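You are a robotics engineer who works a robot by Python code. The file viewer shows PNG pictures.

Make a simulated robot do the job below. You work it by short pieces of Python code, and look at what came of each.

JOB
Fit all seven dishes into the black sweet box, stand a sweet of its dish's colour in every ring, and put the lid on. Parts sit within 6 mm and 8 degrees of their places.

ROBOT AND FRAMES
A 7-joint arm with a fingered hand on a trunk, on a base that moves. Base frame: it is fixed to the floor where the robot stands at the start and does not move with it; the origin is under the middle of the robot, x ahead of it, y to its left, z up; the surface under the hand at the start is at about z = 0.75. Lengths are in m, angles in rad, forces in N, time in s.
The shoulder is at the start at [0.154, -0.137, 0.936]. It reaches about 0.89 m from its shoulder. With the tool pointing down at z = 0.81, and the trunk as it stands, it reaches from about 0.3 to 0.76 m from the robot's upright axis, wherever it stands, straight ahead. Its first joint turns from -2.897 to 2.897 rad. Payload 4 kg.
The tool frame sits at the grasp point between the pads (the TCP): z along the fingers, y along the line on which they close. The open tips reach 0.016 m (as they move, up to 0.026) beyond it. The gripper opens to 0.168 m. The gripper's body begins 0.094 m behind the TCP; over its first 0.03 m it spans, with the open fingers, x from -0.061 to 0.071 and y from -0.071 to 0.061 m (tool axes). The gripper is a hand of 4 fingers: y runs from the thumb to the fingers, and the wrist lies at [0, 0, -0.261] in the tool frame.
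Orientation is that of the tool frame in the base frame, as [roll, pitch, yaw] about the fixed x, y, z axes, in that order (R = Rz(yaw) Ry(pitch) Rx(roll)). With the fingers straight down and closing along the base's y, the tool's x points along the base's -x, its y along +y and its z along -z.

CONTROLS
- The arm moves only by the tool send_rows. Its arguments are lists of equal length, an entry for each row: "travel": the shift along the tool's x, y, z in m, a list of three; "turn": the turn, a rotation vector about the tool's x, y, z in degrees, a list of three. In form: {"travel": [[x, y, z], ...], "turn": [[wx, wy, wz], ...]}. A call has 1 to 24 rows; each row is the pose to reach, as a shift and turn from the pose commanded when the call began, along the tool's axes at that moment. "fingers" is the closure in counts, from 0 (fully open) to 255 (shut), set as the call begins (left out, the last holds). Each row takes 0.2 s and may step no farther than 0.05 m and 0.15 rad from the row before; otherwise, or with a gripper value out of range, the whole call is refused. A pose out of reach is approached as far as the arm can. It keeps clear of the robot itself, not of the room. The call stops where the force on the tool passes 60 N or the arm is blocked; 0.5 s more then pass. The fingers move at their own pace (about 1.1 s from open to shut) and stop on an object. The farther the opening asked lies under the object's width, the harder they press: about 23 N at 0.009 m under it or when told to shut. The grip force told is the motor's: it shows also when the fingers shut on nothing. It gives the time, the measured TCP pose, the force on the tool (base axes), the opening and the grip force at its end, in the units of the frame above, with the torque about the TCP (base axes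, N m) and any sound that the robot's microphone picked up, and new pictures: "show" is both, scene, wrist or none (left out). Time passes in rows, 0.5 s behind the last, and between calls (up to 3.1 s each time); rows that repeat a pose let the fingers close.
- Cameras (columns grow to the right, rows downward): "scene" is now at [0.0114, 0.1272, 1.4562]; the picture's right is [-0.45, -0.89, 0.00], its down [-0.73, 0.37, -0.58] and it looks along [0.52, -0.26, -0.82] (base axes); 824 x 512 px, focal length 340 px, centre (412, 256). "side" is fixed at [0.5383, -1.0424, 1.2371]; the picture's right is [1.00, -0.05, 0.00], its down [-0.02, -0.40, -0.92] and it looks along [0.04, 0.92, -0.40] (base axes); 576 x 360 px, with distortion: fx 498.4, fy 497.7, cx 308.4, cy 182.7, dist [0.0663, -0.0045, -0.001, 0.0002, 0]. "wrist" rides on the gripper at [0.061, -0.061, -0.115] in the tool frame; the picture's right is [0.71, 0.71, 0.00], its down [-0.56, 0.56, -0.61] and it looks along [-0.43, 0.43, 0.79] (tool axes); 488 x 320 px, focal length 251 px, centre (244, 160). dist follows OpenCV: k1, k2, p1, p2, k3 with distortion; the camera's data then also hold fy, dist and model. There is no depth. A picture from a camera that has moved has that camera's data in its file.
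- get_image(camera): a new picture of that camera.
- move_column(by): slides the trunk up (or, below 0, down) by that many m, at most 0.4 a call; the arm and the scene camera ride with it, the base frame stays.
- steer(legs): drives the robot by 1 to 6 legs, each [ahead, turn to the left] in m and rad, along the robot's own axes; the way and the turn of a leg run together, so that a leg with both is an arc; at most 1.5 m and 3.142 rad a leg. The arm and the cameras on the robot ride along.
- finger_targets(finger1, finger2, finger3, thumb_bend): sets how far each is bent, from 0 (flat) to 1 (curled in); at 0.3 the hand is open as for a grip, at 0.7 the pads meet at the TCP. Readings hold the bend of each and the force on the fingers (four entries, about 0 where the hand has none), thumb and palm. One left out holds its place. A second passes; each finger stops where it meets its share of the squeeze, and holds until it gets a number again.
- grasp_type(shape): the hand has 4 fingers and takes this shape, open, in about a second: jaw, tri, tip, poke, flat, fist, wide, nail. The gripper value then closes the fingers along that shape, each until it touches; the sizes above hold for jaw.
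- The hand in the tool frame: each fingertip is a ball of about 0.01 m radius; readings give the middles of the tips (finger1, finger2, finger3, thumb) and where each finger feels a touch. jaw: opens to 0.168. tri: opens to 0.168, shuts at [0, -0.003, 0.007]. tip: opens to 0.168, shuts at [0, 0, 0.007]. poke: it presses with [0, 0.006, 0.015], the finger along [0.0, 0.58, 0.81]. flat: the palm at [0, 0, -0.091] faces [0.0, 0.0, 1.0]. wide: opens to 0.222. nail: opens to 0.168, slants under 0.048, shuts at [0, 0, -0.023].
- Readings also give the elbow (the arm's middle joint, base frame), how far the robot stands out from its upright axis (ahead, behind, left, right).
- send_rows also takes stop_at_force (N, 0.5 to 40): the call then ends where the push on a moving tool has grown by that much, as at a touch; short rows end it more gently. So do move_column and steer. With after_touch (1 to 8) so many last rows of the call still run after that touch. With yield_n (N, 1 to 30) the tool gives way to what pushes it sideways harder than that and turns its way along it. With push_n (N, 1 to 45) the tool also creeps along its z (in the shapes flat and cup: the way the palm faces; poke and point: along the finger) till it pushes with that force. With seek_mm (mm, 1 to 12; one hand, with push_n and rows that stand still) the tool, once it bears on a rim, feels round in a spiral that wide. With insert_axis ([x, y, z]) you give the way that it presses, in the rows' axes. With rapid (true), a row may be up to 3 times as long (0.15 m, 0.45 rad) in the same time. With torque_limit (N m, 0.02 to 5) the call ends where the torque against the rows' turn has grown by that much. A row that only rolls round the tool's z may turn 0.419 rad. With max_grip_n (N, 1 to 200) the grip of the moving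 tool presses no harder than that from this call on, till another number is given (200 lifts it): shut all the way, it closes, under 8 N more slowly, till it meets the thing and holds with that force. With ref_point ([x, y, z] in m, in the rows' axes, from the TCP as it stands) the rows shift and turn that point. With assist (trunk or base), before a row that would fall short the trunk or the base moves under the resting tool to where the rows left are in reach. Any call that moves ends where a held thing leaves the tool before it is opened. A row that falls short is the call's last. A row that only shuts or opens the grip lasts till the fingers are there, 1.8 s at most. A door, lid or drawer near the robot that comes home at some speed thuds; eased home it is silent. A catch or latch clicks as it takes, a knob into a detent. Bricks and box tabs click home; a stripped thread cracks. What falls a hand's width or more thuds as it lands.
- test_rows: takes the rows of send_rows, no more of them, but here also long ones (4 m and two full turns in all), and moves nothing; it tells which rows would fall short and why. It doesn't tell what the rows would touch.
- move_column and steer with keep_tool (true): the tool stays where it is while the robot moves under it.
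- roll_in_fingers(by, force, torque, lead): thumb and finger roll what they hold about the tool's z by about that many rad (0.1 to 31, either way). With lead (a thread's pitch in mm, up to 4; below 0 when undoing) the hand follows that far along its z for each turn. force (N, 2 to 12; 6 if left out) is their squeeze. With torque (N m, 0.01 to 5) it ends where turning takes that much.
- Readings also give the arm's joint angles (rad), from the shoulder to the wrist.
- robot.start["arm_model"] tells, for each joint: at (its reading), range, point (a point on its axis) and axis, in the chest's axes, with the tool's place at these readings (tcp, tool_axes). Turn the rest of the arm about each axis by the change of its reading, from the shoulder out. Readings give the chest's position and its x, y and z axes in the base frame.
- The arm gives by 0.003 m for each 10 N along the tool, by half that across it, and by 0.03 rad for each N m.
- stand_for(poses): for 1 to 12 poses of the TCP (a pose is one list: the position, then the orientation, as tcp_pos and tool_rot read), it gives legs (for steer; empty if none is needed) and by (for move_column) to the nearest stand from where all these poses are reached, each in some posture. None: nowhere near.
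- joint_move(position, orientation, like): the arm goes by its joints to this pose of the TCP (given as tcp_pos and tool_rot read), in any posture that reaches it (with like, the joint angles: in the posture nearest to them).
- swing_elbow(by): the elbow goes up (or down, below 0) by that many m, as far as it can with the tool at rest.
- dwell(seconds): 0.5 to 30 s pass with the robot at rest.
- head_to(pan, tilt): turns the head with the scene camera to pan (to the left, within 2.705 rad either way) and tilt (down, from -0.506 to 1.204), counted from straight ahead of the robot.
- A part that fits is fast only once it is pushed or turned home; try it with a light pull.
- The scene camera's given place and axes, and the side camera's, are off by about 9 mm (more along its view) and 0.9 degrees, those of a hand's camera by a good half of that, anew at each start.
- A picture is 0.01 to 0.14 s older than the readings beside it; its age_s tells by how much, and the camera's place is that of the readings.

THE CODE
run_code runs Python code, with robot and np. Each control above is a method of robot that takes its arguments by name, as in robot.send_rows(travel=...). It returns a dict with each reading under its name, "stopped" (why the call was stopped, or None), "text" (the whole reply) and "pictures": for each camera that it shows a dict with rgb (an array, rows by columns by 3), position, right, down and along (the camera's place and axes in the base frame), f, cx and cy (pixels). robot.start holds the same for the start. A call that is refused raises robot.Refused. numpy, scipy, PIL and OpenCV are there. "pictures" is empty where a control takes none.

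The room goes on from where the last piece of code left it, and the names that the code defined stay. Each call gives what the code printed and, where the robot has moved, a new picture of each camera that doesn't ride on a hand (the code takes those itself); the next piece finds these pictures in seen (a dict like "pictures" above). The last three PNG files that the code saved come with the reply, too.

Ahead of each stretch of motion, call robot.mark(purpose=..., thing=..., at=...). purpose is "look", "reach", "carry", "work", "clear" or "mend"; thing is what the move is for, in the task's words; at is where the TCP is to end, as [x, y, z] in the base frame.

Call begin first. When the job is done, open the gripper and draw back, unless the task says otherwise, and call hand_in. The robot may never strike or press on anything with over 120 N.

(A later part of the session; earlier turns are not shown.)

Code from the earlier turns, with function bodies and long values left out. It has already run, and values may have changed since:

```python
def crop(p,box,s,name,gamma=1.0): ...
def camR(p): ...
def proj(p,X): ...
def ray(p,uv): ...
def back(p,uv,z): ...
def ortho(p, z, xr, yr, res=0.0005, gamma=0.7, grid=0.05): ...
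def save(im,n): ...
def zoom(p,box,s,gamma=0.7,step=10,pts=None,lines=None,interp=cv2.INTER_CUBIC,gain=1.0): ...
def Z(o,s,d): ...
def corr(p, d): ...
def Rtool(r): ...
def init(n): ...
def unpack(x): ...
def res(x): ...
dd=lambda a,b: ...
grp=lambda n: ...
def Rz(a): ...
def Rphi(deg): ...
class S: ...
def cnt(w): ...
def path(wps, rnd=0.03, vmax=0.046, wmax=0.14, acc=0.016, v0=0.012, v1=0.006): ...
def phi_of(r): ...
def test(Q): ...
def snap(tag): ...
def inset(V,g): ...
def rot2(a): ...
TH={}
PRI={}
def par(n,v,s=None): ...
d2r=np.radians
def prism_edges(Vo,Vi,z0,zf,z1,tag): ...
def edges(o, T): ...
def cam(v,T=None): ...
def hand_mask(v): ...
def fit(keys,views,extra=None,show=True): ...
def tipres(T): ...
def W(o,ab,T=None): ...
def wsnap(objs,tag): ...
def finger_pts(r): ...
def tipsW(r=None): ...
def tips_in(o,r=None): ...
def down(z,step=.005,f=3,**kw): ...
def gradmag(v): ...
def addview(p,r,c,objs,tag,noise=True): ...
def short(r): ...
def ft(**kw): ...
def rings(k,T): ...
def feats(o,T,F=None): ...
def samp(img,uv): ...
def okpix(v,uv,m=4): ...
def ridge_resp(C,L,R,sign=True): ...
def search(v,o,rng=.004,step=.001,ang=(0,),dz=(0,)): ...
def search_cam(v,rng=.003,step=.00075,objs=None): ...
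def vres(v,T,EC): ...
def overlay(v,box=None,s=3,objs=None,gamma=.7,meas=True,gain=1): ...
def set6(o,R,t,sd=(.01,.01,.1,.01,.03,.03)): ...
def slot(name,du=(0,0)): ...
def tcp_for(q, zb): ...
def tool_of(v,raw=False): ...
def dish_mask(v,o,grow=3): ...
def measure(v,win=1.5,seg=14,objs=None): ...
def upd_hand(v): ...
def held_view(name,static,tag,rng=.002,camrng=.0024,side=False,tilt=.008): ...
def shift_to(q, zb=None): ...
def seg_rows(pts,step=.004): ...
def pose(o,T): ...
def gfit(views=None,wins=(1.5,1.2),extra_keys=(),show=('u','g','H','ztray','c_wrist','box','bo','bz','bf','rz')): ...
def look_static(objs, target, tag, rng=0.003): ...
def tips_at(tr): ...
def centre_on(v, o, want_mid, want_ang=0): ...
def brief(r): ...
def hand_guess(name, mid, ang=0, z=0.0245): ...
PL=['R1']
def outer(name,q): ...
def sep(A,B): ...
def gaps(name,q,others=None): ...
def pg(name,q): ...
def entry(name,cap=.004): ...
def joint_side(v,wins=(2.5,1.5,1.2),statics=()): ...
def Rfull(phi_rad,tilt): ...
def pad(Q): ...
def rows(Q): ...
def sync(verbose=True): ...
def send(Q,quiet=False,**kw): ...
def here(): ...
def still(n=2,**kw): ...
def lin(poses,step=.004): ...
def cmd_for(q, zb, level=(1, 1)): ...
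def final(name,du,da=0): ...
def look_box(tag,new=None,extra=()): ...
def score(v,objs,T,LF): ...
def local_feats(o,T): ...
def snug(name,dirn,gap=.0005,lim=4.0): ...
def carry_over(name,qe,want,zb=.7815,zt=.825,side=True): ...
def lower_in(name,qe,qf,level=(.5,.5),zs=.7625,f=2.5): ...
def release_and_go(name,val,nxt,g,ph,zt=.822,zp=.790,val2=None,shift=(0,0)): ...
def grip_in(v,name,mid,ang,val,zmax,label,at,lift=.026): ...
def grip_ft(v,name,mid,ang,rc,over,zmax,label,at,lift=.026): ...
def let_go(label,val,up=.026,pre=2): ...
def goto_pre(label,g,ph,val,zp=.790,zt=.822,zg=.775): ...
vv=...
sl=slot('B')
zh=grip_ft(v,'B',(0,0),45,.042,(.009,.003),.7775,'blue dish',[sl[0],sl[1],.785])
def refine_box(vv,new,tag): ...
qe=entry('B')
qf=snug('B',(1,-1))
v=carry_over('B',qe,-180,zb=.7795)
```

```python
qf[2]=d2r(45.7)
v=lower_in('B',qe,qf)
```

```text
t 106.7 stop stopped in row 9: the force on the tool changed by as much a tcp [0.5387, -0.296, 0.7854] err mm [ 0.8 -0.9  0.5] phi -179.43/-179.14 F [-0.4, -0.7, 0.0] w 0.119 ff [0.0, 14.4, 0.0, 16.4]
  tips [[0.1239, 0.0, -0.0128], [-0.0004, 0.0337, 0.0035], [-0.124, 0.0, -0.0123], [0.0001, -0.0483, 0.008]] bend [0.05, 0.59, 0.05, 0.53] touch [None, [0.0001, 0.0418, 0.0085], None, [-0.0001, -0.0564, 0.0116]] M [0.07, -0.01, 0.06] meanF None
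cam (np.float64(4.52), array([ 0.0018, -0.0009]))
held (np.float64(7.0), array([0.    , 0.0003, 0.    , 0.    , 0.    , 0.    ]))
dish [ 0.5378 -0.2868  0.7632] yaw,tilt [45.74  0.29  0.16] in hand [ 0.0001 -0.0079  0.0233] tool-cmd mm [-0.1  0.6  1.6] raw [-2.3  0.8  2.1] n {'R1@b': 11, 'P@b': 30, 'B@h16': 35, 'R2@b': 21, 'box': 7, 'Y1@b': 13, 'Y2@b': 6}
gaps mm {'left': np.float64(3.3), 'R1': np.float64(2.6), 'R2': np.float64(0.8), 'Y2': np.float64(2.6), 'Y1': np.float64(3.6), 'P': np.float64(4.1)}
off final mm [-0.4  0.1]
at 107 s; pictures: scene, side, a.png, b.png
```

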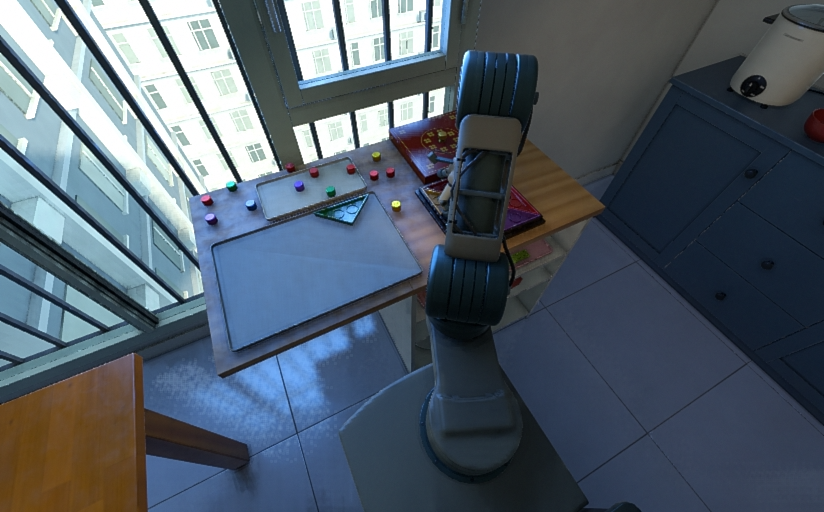

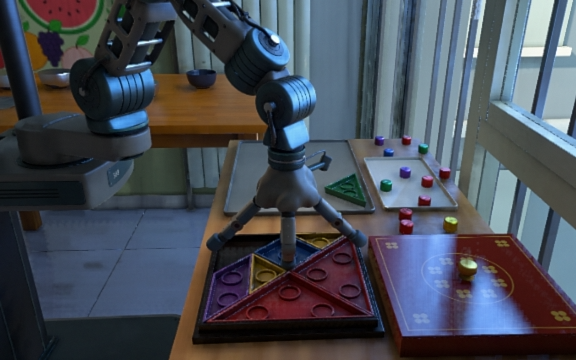

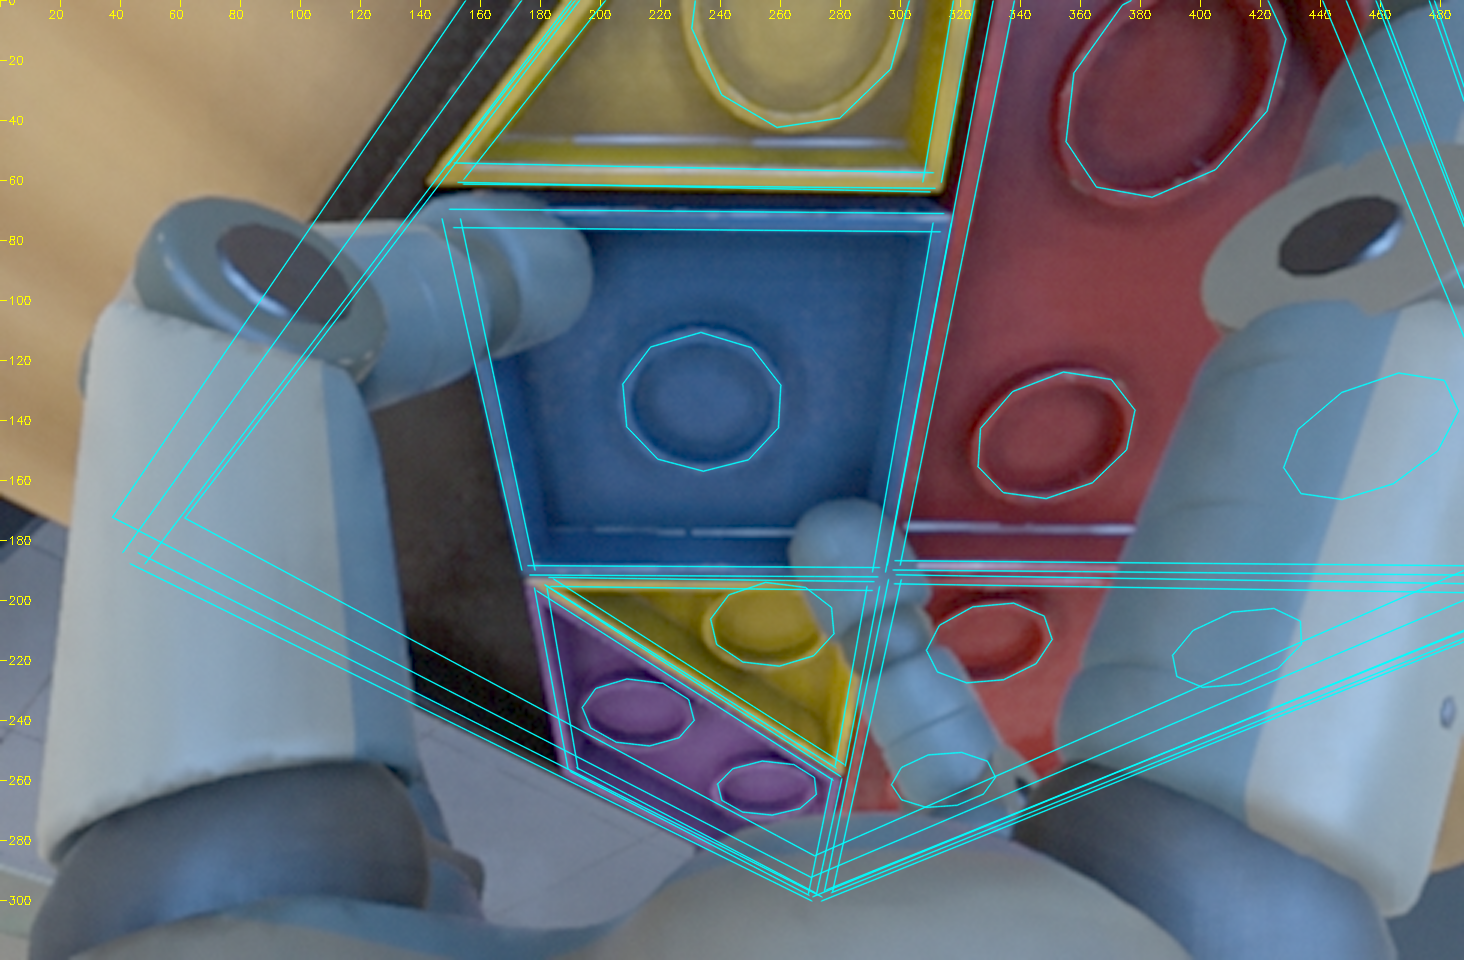

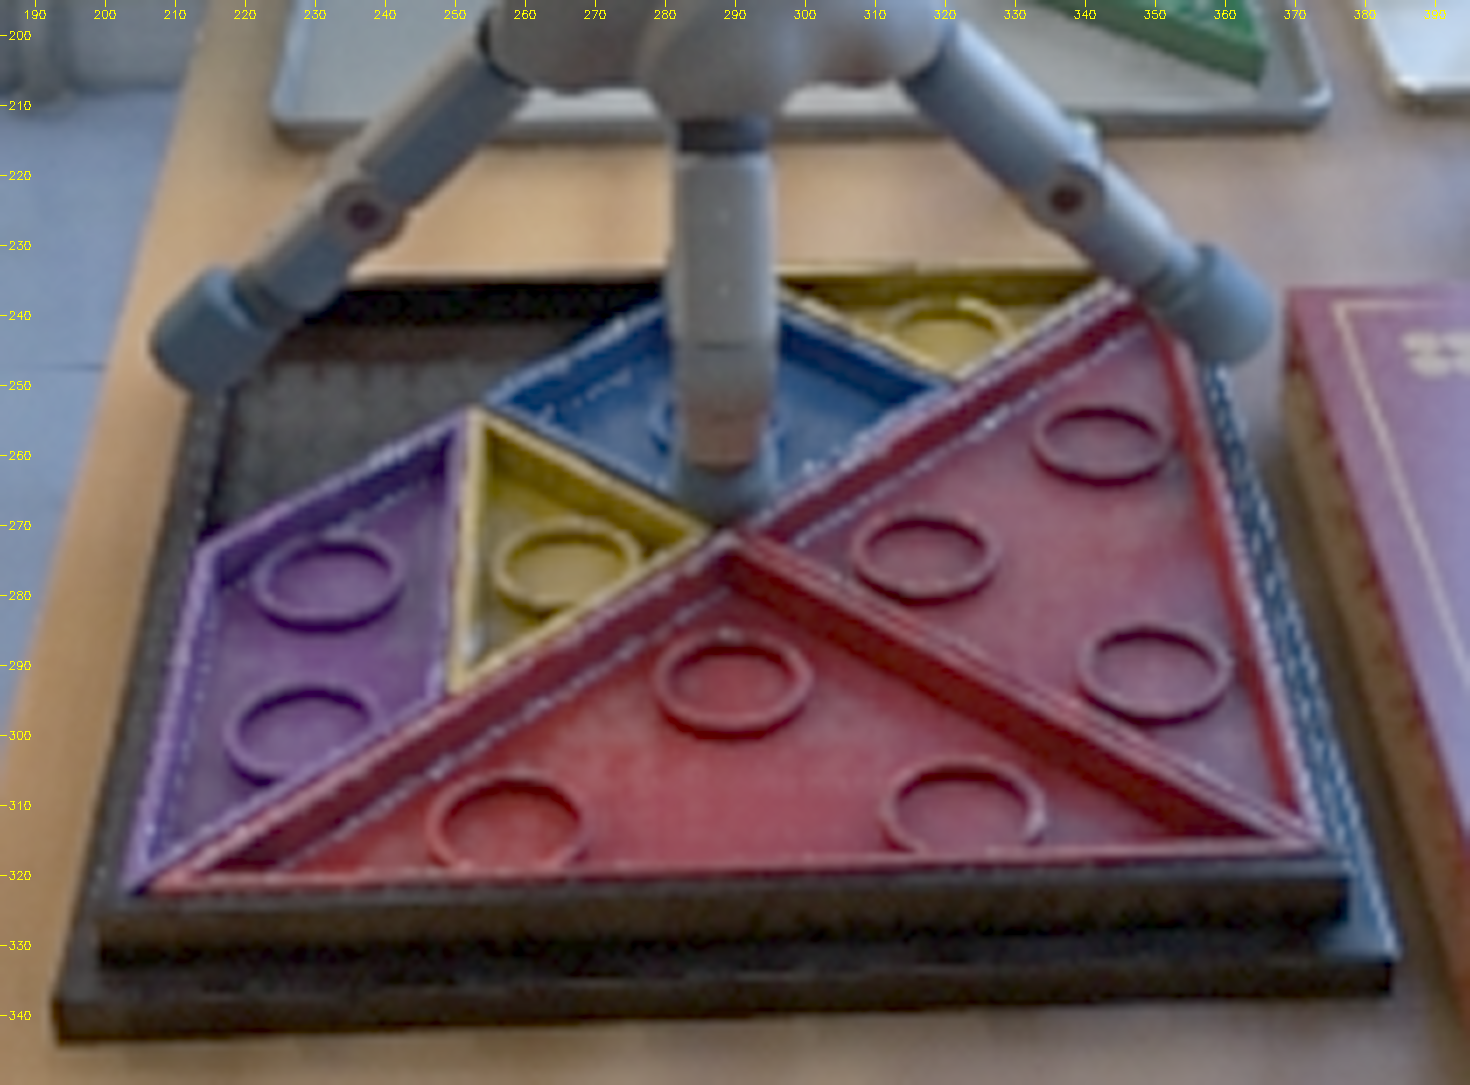

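```python
par('B@b',S.cur[:3],[.002,.002,.02]); PL.append('B')
if let_go('blue dish',195):
    vv=wsnap(['box']+[o+'@b' for o in PL],'B left'); save(overlay(vv,gamma=.5,meas=False),'a.png')
    r=goto_pre('green dish',W('G',(0,.0152)),np.degrees(TH['G'][2])-270,141)
    v=look_static(['G'],'G','G pre')
    save(overlay(v,gamma=.55),'b.png')
    save(zoom(robot.get_image(camera='side')['pictures']['side'],(185,195,395,350),7,.55),'c.png')
```

```text
t 108.2 stop  tcp [0.5377, -0.2941, 0.8116] err mm [-0.2  1.   0.7] phi -179.37/-179.14 F [0.1, 0.1, 0.1] w 0.0388 ff [0.0, 0.1, 0.0, 0.0]
  tips [[0.1243, 0.0002, -0.0123], [0.0006, 0.0285, 0.0058], [-0.1239, -0.0003, -0.013], [-0.0001, -0.0299, 0.0071]] bend [0.04, 0.61, 0.04, 0.61] touch None M [0.0, 0.0, -0.01] meanF None
t 111.0 stop  tcp [0.6938, 0.0016, 0.7898] err mm [-0.3  1.7 -0.2] phi -179.89/-179.77 F [0.1, -0.1, 0.6] w 0.0749 ff [0.1, 0.1, 0.0, 0.0]
  tips [[0.1243, 0.0002, -0.0123], [-0.0008, 0.0468, 0.0068], [-0.1239, -0.0003, -0.013], [-0.0003, -0.0482, 0.0073]] bend [0.04, 0.52, 0.04, 0.52] touch None M [0.01, 0.03, 0.02] meanF None
cam (np.float64(4.87), array([ 0.0015, -0.0015]))
G [0.7087 0.0012 1.573 ] tool-cmd mm [-1.9  1.7 -0.2] raw [-2.5  2.8  1.3] n {'G': 34}
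tips in dish [[-0.0001, -0.1078, 0.0499], [-0.0465, 0.0173, 0.0307], [0.0008, 0.1404, 0.0506], [0.0485, 0.0167, 0.0304]]
at 111 s; pictures: scene, side, a.png, b.png, c.png
```

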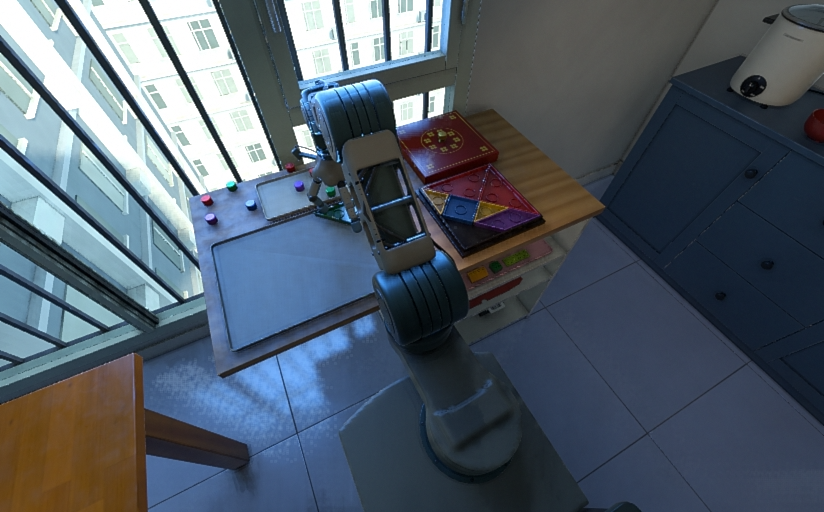

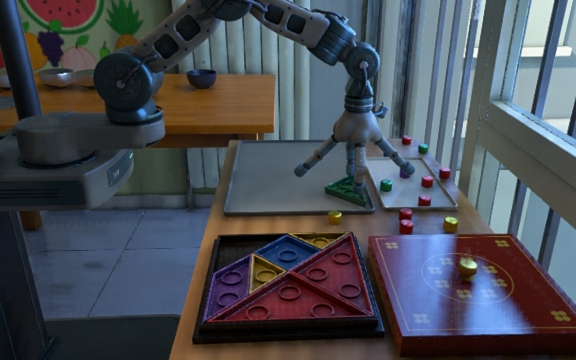

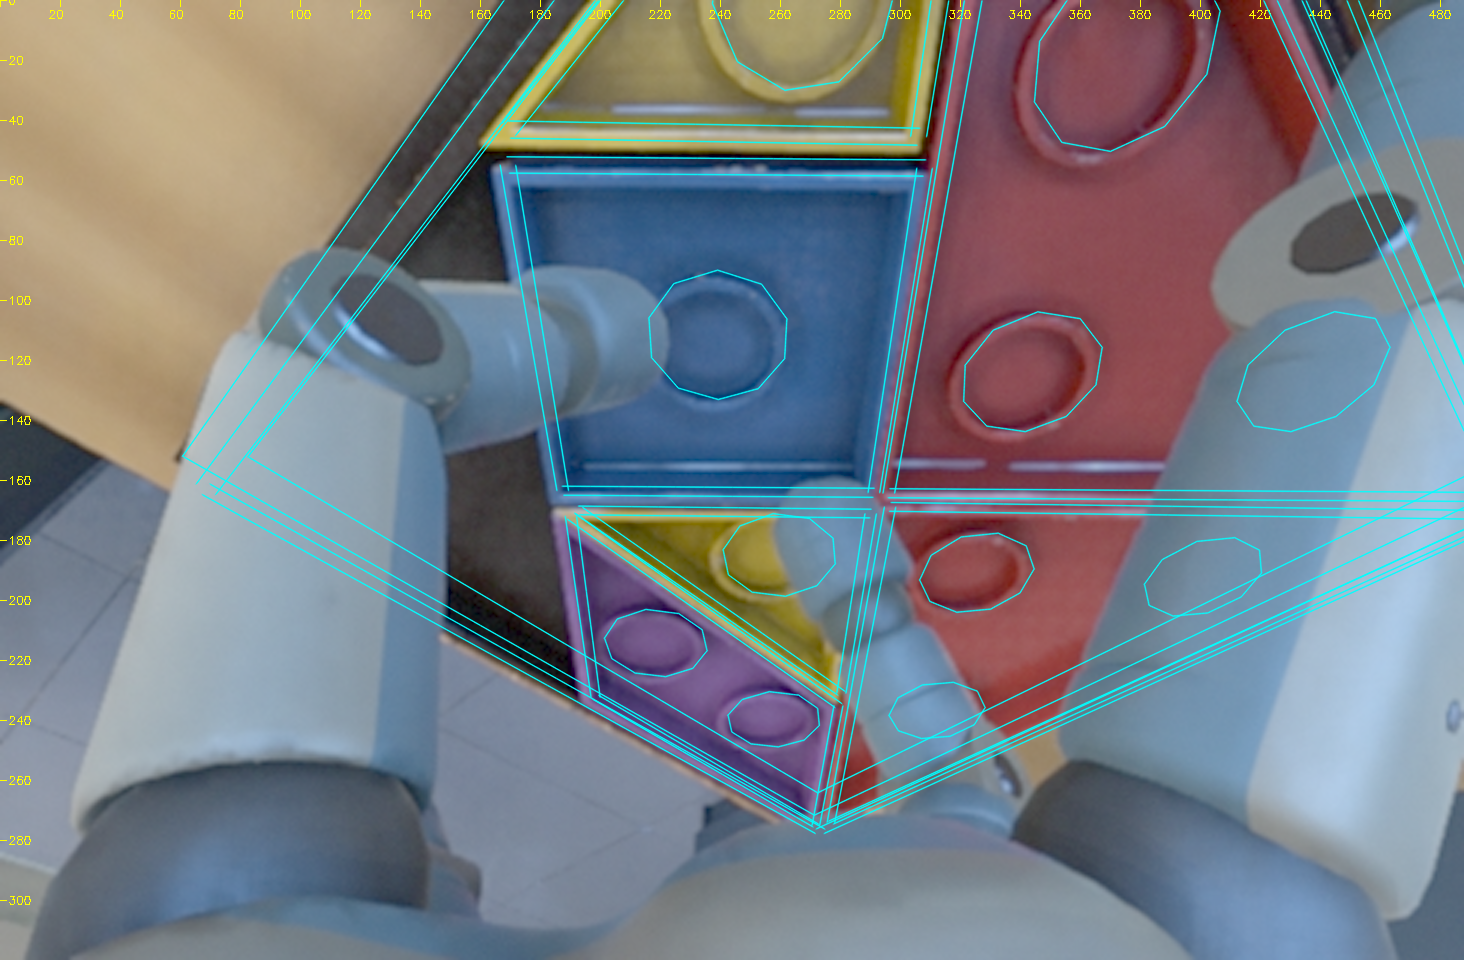

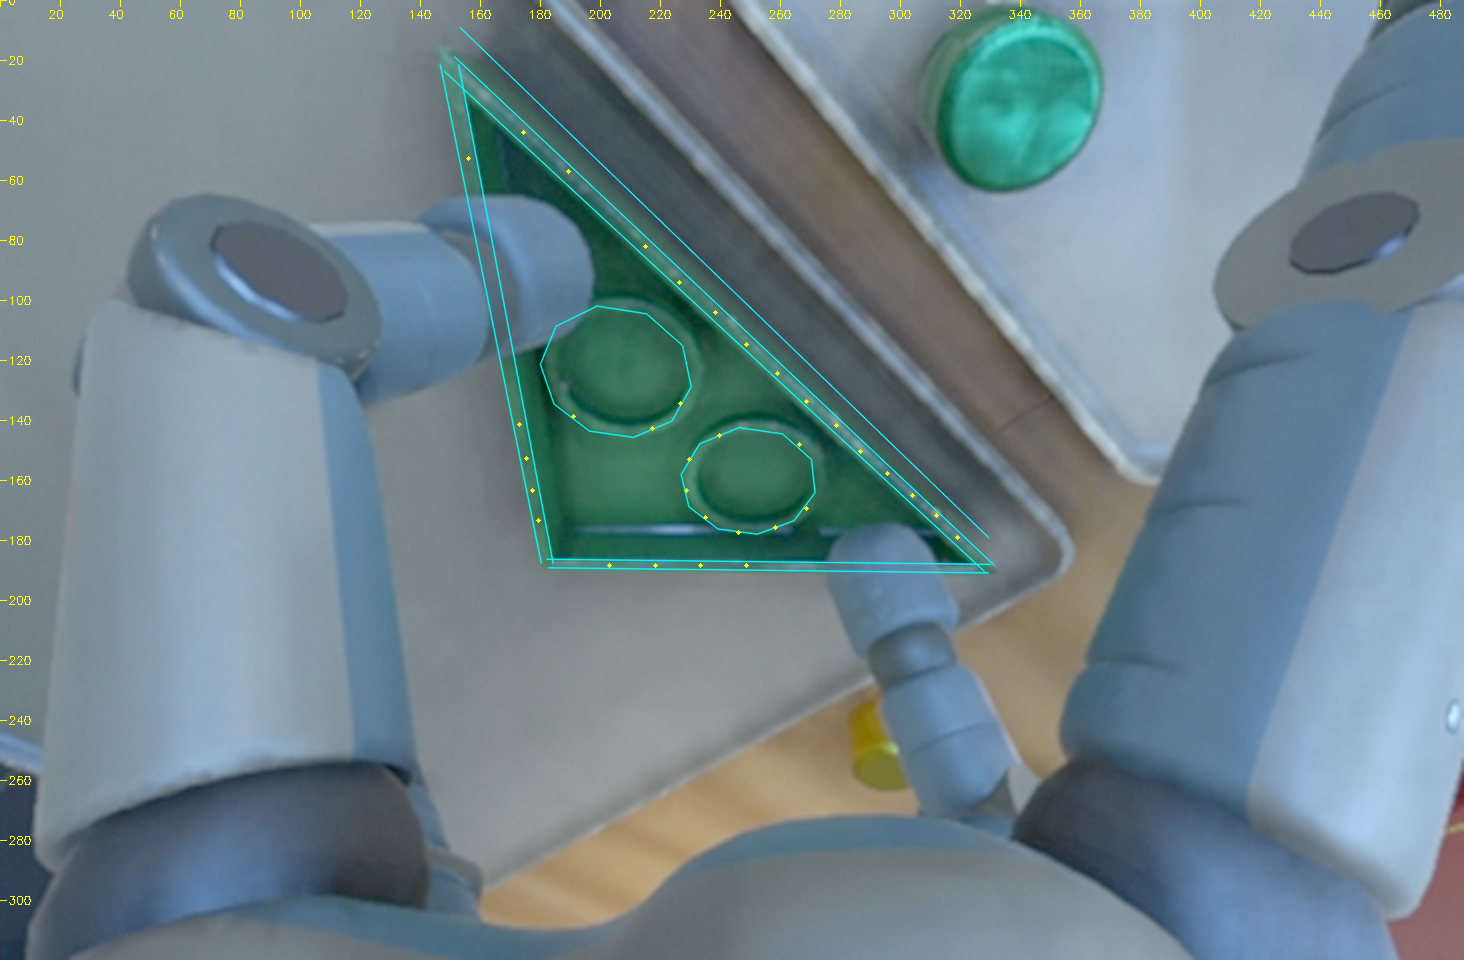

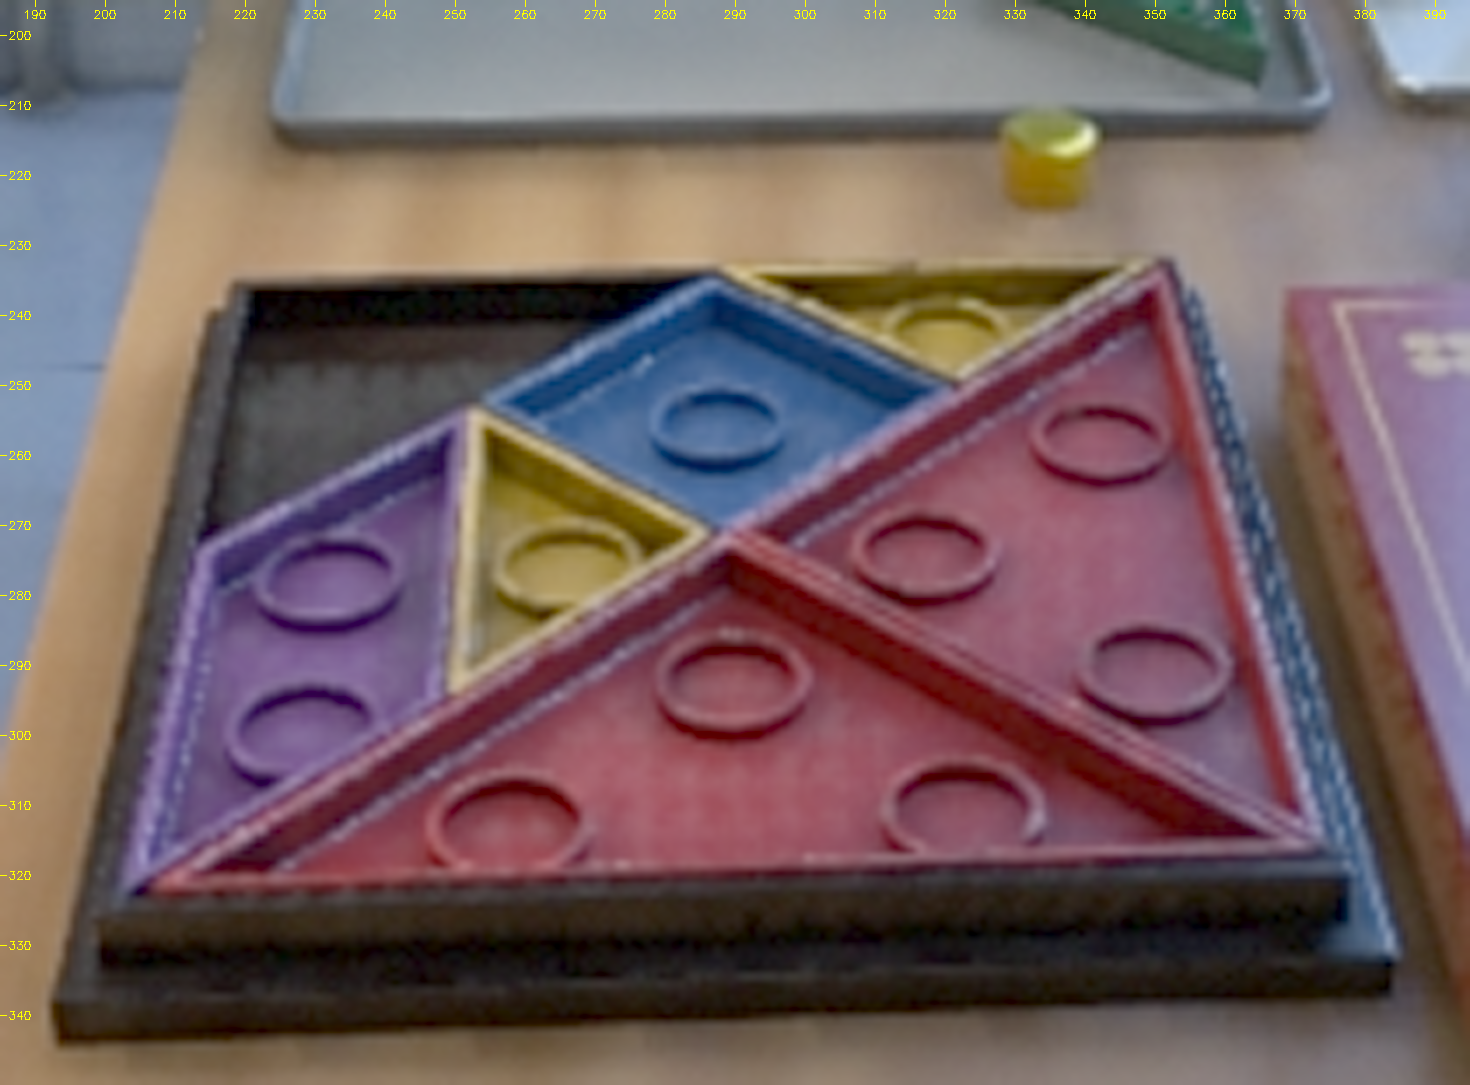

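```python
TH['rM']=np.array([.0205,.0285]); PRI['rM']=(TH['rM'].copy(),np.array([.003,.003]))
for wn in (2.5,1.5,1.2): measure(v,wn); fit([v['n'],'G','rM'],[v],show=False)
print(TH['rM'],TH['G'])
save(overlay(v,(120,0,380,220),5,gamma=.55),'c.png')
Rt,tt=tool_of(v); R,t=pose('G',TH); v['tl']=(tt+np.array(S.last['fingertips'])@Rt.T-t)@R; print(v['tl'].round(4))
vG=v
sl=slot('G')
zh=grip_ft(v,'G',(0,.0152),0,.0545,(.009,.003),.7778,'green dish',[sl[0],sl[1],.785])
print(zh)
if zh:
    hand_guess('G',(0,.0135),180,.024)
    v=held_view('G',[],'G lifted',rng=.0025,camrng=0); vs=joint_side(v)
    save(overlay(v,gamma=.55),'a.png'); save(overlay(vs,(290,110,440,215),9,gamma=.55),'b.png')
```

```text
[0.0209 0.0289] [0.7087 0.0011 1.5726]
[[ 0.0001 -0.1078  0.0496]
 [-0.0463  0.0173  0.0305]
 [ 0.0009  0.1404  0.0504]
 [ 0.0487  0.0167  0.0301]]
shift mm [ 1.8 -1.2] deg 0.37
t 112.8 stop stopped in row 7: the force on the tool changed by as much a tcp [0.6959, 0.0003, 0.7762] err mm [-0.1  1.6  0. ] phi -179.89/-179.77 F [-0.5, 0.1, 1.6] w 0.0749 ff [0.0, 0.0, 0.1, 1.0]
  tips [[0.1243, 0.0002, -0.0123], [0.0002, 0.0472, 0.0057], [-0.1239, -0.0003, -0.013], [-0.0005, -0.0472, 0.0073]] bend [0.04, 0.52, 0.04, 0.52] touch [None, None, None, [0.0018, -0.0503, 0.0174]] M [0.05, -0.02, -0.01] meanF None
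t 114.0 stop  tcp [0.6958, -0.0005, 0.7756] err mm [-0.2  0.8 -0.6] phi -179.89/-179.77 F [-0.5, 0.7, 2.0] w 0.125 ff [0.0, 11.2, 0.0, 11.0]
  tips [[0.1243, 0.0002, -0.0123], [-0.0002, 0.0474, 0.0063], [-0.1239, -0.0003, -0.013], [0.0004, -0.0609, 0.0087]] bend [0.04, 0.52, 0.04, 0.42] touch [None, [0.0008, 0.0534, 0.0068], None, [-0.0003, -0.0654, 0.0092]] M [0.2, -0.01, 0.0] meanF [-0.13, -0.38, 0.58]
t 115.2 stop  tcp [0.6966, -0.0009, 0.8012] err mm [ 0.6  0.4 -1. ] phi -180.06/-179.77 F [-0.7, 0.0, -1.8] w 0.1245 ff [0.0, 10.4, 0.1, 10.7]
  tips [[0.1243, 0.0002, -0.0123], [0.0001, 0.049, 0.0059], [-0.1239, -0.0003, -0.013], [-0.0002, -0.0593, 0.0086]] bend [0.04, 0.51, 0.04, 0.42] touch [None, [-0.0003, 0.054, 0.0074], None, [0.0, -0.0643, 0.0096]] M [-0.01, -0.04, -0.04] meanF None
0.023869837002204075
held (np.float64(4.49), array([-0.0008,  0.0008, -0.0175,  0.002 ,  0.    ,  0.    ]))
dish [0.7064 0.0065 0.7804] yaw,tilt [89.66  0.29  0.76] in hand [ 0.0125 -0.0064  0.0223] tool-cmd mm [-2.1  1.4  0.5] raw [-2.2  1.4  0.6] n {'G@h17': 35}
joint dish [0.7059 0.0057 0.7782] yaw,tilt [89.79  0.11  0.89] in hand [ 0.0122 -0.0062  0.0229] tool-cmd mm [-2.3  0.7 -1.1] n {'G@h17': 35} 6
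at 115 s; pictures: scene, side, c.png, a.png, b.png
```

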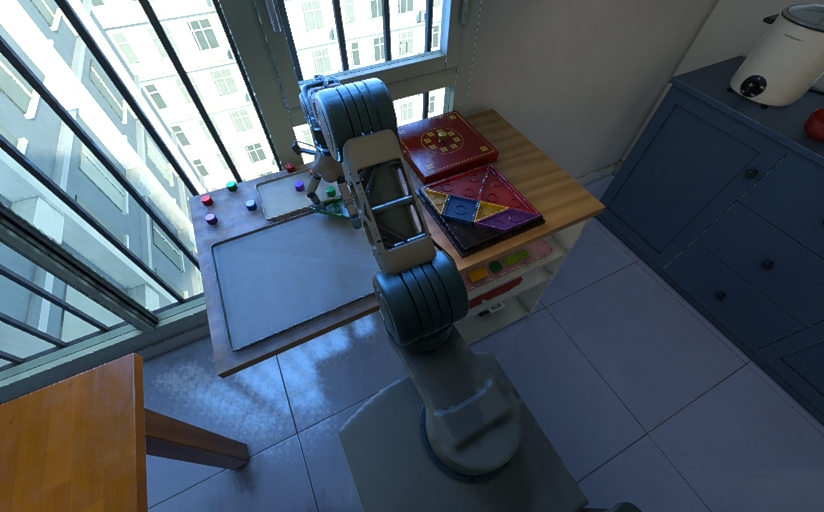

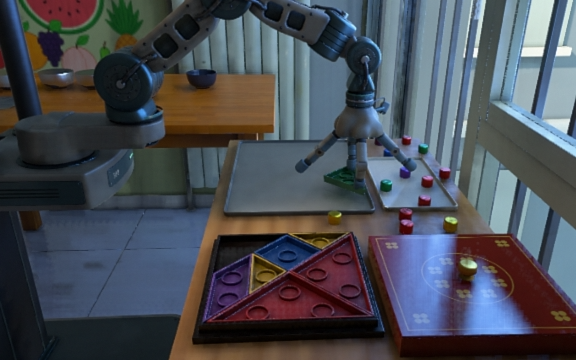

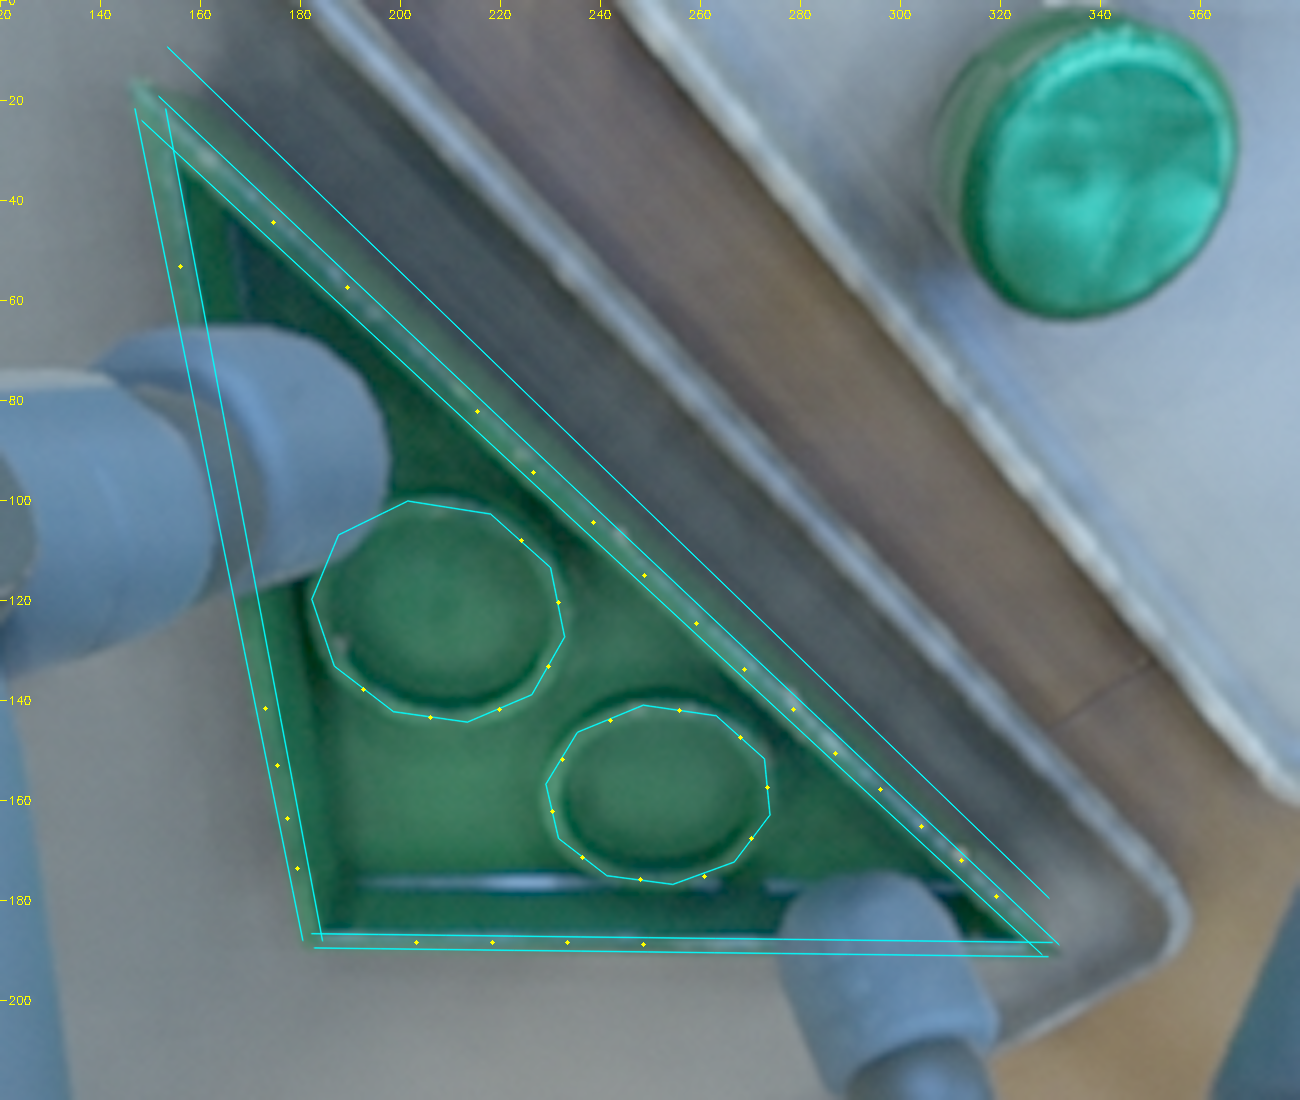

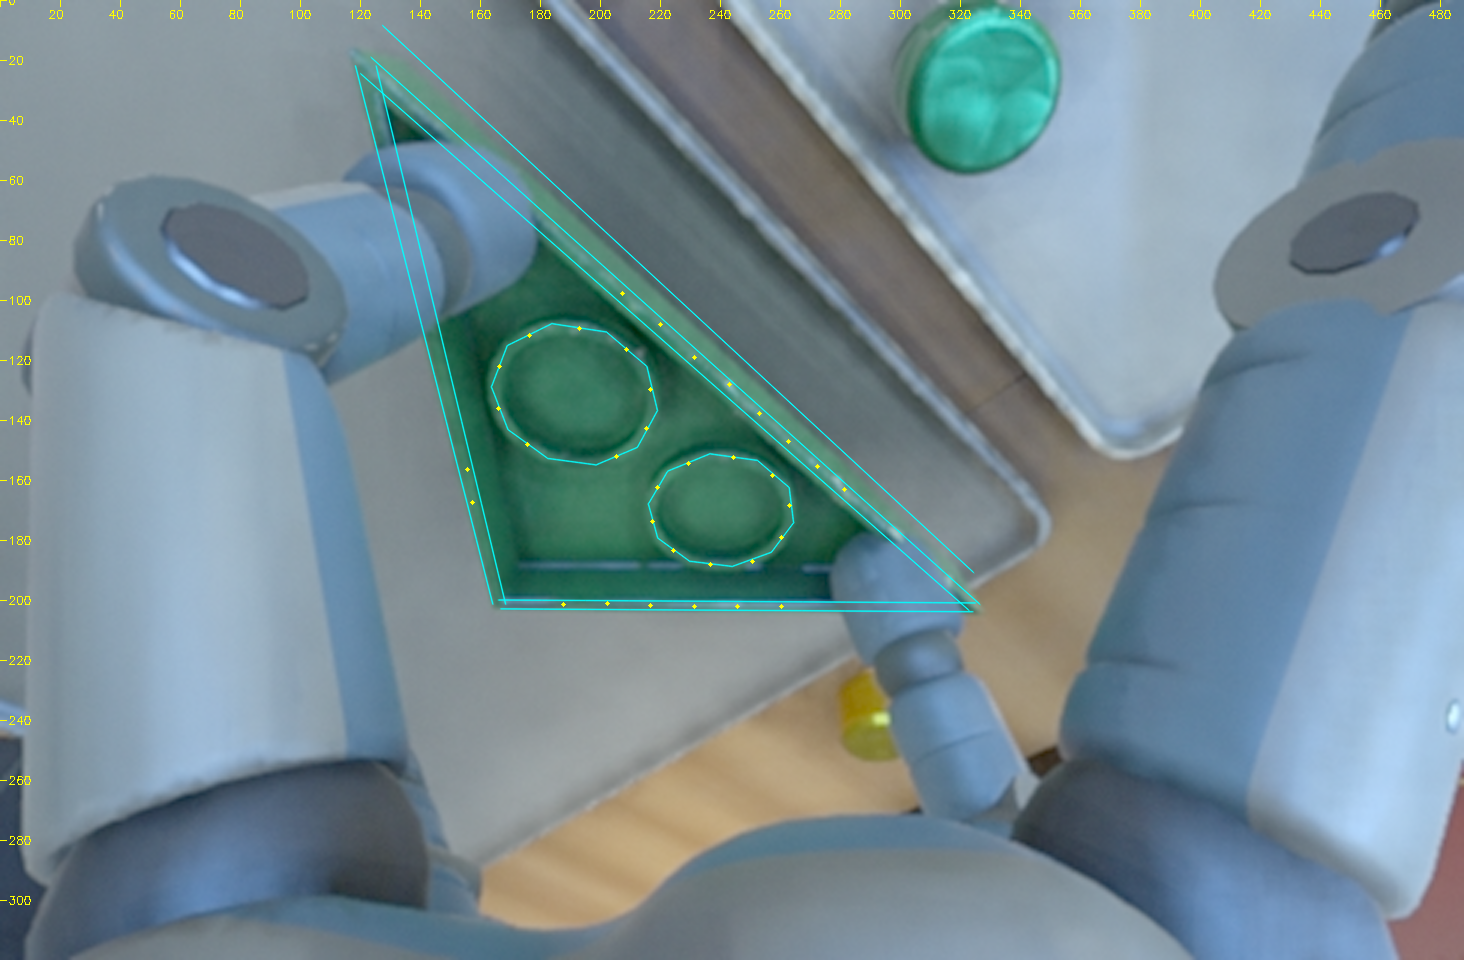

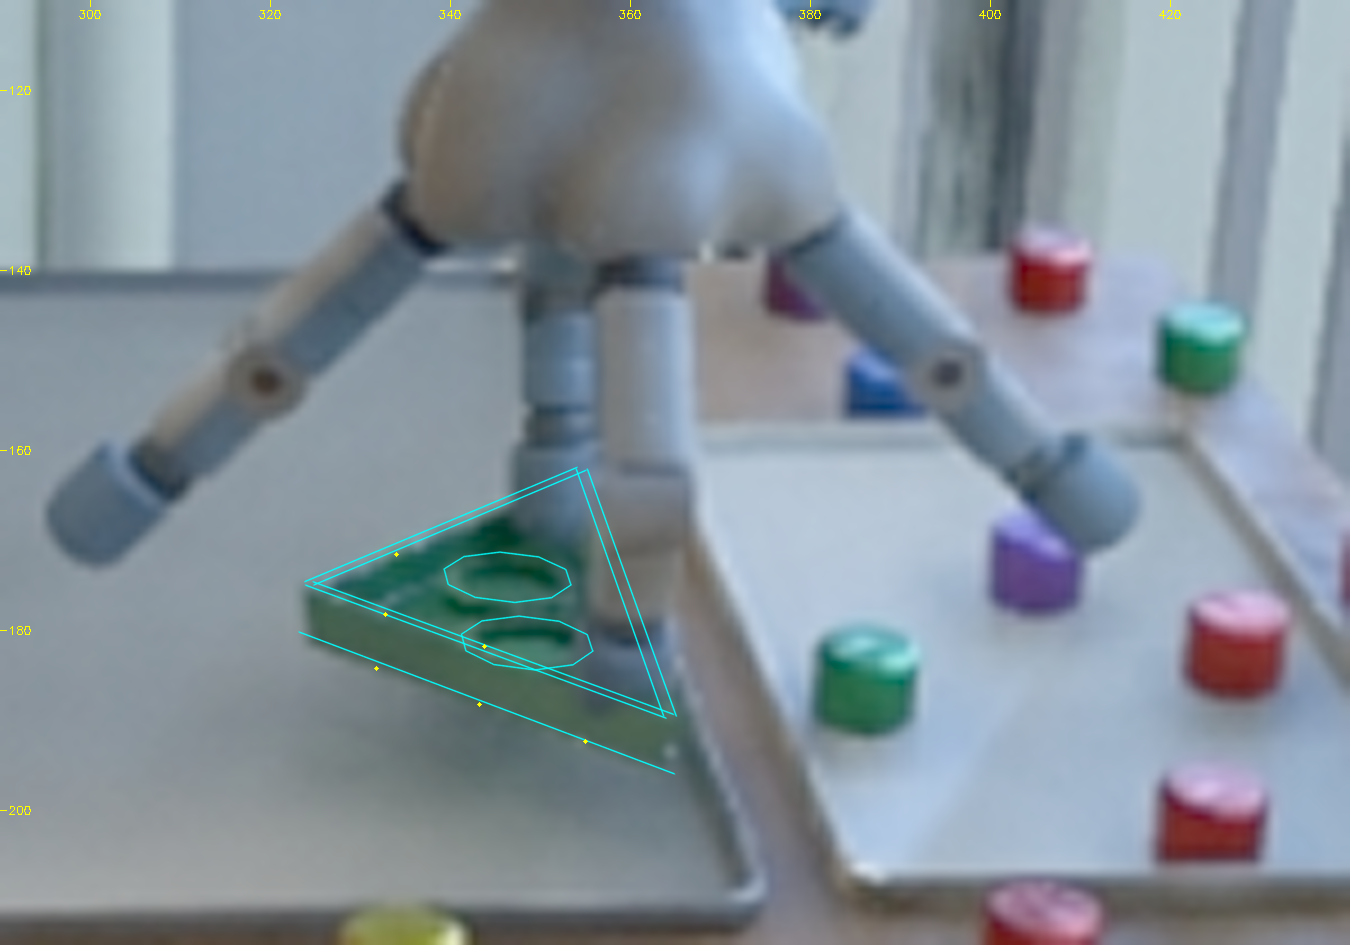

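```python
refine_box(vv,'B@b','box6')
qe=entry('G'); qf=qe.copy()
robot.mark(purpose='carry',thing='green dish',at=[qe[0],qe[1],.785])
v=carry_over('G',qe,-225,zb=.7795)
```

```text
(np.float64(5.47), array([ 0.0022, -0.    ]))
box [ 0.5375 -0.3455  0.0097] 15 72 
R1@b [ 0.5394 -0.4669  0.0041] 14 22 [ 0.8 -1.1 -0.3]
R2@b [ 0.6584 -0.345   1.5826] 30 20 [ 0.5 -0.6  0.1]
Y2@b [ 0.597  -0.2238 -3.1373] 14 7 [   0.5    0.7 -360.3]
Y1@b [ 0.4768 -0.3483 -1.5624] 14 7 [-0.5 -2.2 -0.1]
P@b [ 0.4472 -0.3783  1.5653] 37 12 [-0.3 -1.9 -0.9]
B@b [ 0.5379 -0.2881  0.7952] 21 8 [ 1.  -2.8  0. ]
R1 gaps mm {'far': np.float64(2.3), 'near': np.float64(3.8), 'right': np.float64(-0.5), 'R2': np.float64(1.2), 'Y1': np.float64(1.9), 'P': np.float64(1.9), 'B': np.float64(1.0)}
R2 gaps mm {'far': np.float64(0.5), 'left': np.float64(3.7), 'right': np.float64(2.4), 'R1': np.float64(1.2), 'Y2': np.float64(2.3), 'Y1': np.float64(3.6), 'B': np.float64(-0.1)}
Y2 gaps mm {'far': np.float64(2.5), 'left': np.float64(0.2), 'R2': np.float64(2.3), 'B': np.float64(3.7)}
Y1 gaps mm {'R1': np.float64(1.9), 'R2': np.float64(3.6), 'P': np.float64(0.3), 'B': np.float64(2.4)}
P gaps mm {'near': np.float64(-0.4), 'right': np.float64(1.6), 'R1': np.float64(1.9), 'Y1': np.float64(0.3), 'B': np.float64(3.2)}
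B gaps mm {'left': np.float64(4.4), 'R1': np.float64(1.0), 'R2': np.float64(-0.1), 'Y2': np.float64(3.7), 'Y1': np.float64(2.4), 'P': np.float64(3.2)}
entry offset [ 0.76 -0.74 -0.  ]
gaps mm {'near': np.float64(2.0), 'left': np.float64(2.0), 'Y2': np.float64(5.4), 'Y1': np.float64(3.8), 'P': np.float64(1.9), 'B': np.float64(3.3)}
12 [ 0.4645 -0.2825  0.8024] -224.231411910687
t 118.0 stop  tcp [0.4646, -0.2817, 0.8022] err mm [ 0.1  0.8 -0.2] phi -224.12/-224.23 F [0.0, 1.3, -1.2] w 0.1245 ff [0.0, 9.7, 0.0, 11.0]
  tips [[0.1243, 0.0002, -0.0123], [0.0001, 0.049, 0.0059], [-0.1239, -0.0003, -0.013], [-0.0002, -0.0593, 0.0086]] bend [0.04, 0.51, 0.04, 0.42] touch [None, [-0.0017, 0.0545, 0.0083], None, [-0.0001, -0.0643, 0.0097]] M [-0.03, -0.03, -0.03] meanF None
cam (np.float64(5.29), array([ 0.0018, -0.0009]))
held (np.float64(6.1), array([0.    , 0.0007, 0.    , 0.    , 0.    , 0.    ]))
dish [ 0.4759 -0.2841  0.7781] yaw,tilt [45.65  0.64  1.2 ] in hand [ 0.0101 -0.0056  0.0252] tool-cmd mm [0.4 1.5 0.9] raw [-1.8  2.5  2.5] n {'R1@b': 2, 'P@b': 21, 'B@b': 12, 'box': 3, 'Y1@b': 23, 'G@h18': 50}
joint dish [ 0.4761 -0.2844  0.778 ] yaw,tilt [45.62  0.59  1.01] in hand [ 0.0103 -0.0056  0.0249] tool-cmd mm [0.4 1.3 0.5] n {'R1@b': 2, 'P@b': 23, 'B@b': 18, 'box': 1, 'Y1@b': 26, 'G@h18': 49} 9
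gaps mm {'near': np.float64(0.5), 'left': np.float64(-0.3), 'Y2': np.float64(6.3), 'Y1': np.float64(6.3), 'P': np.float64(4.4), 'B': np.float64(5.9)}
off entry 0.06661703507346596 [-1.4367  2.2054]
at 118 s; pictures: scene, side, a.png, b.png
```

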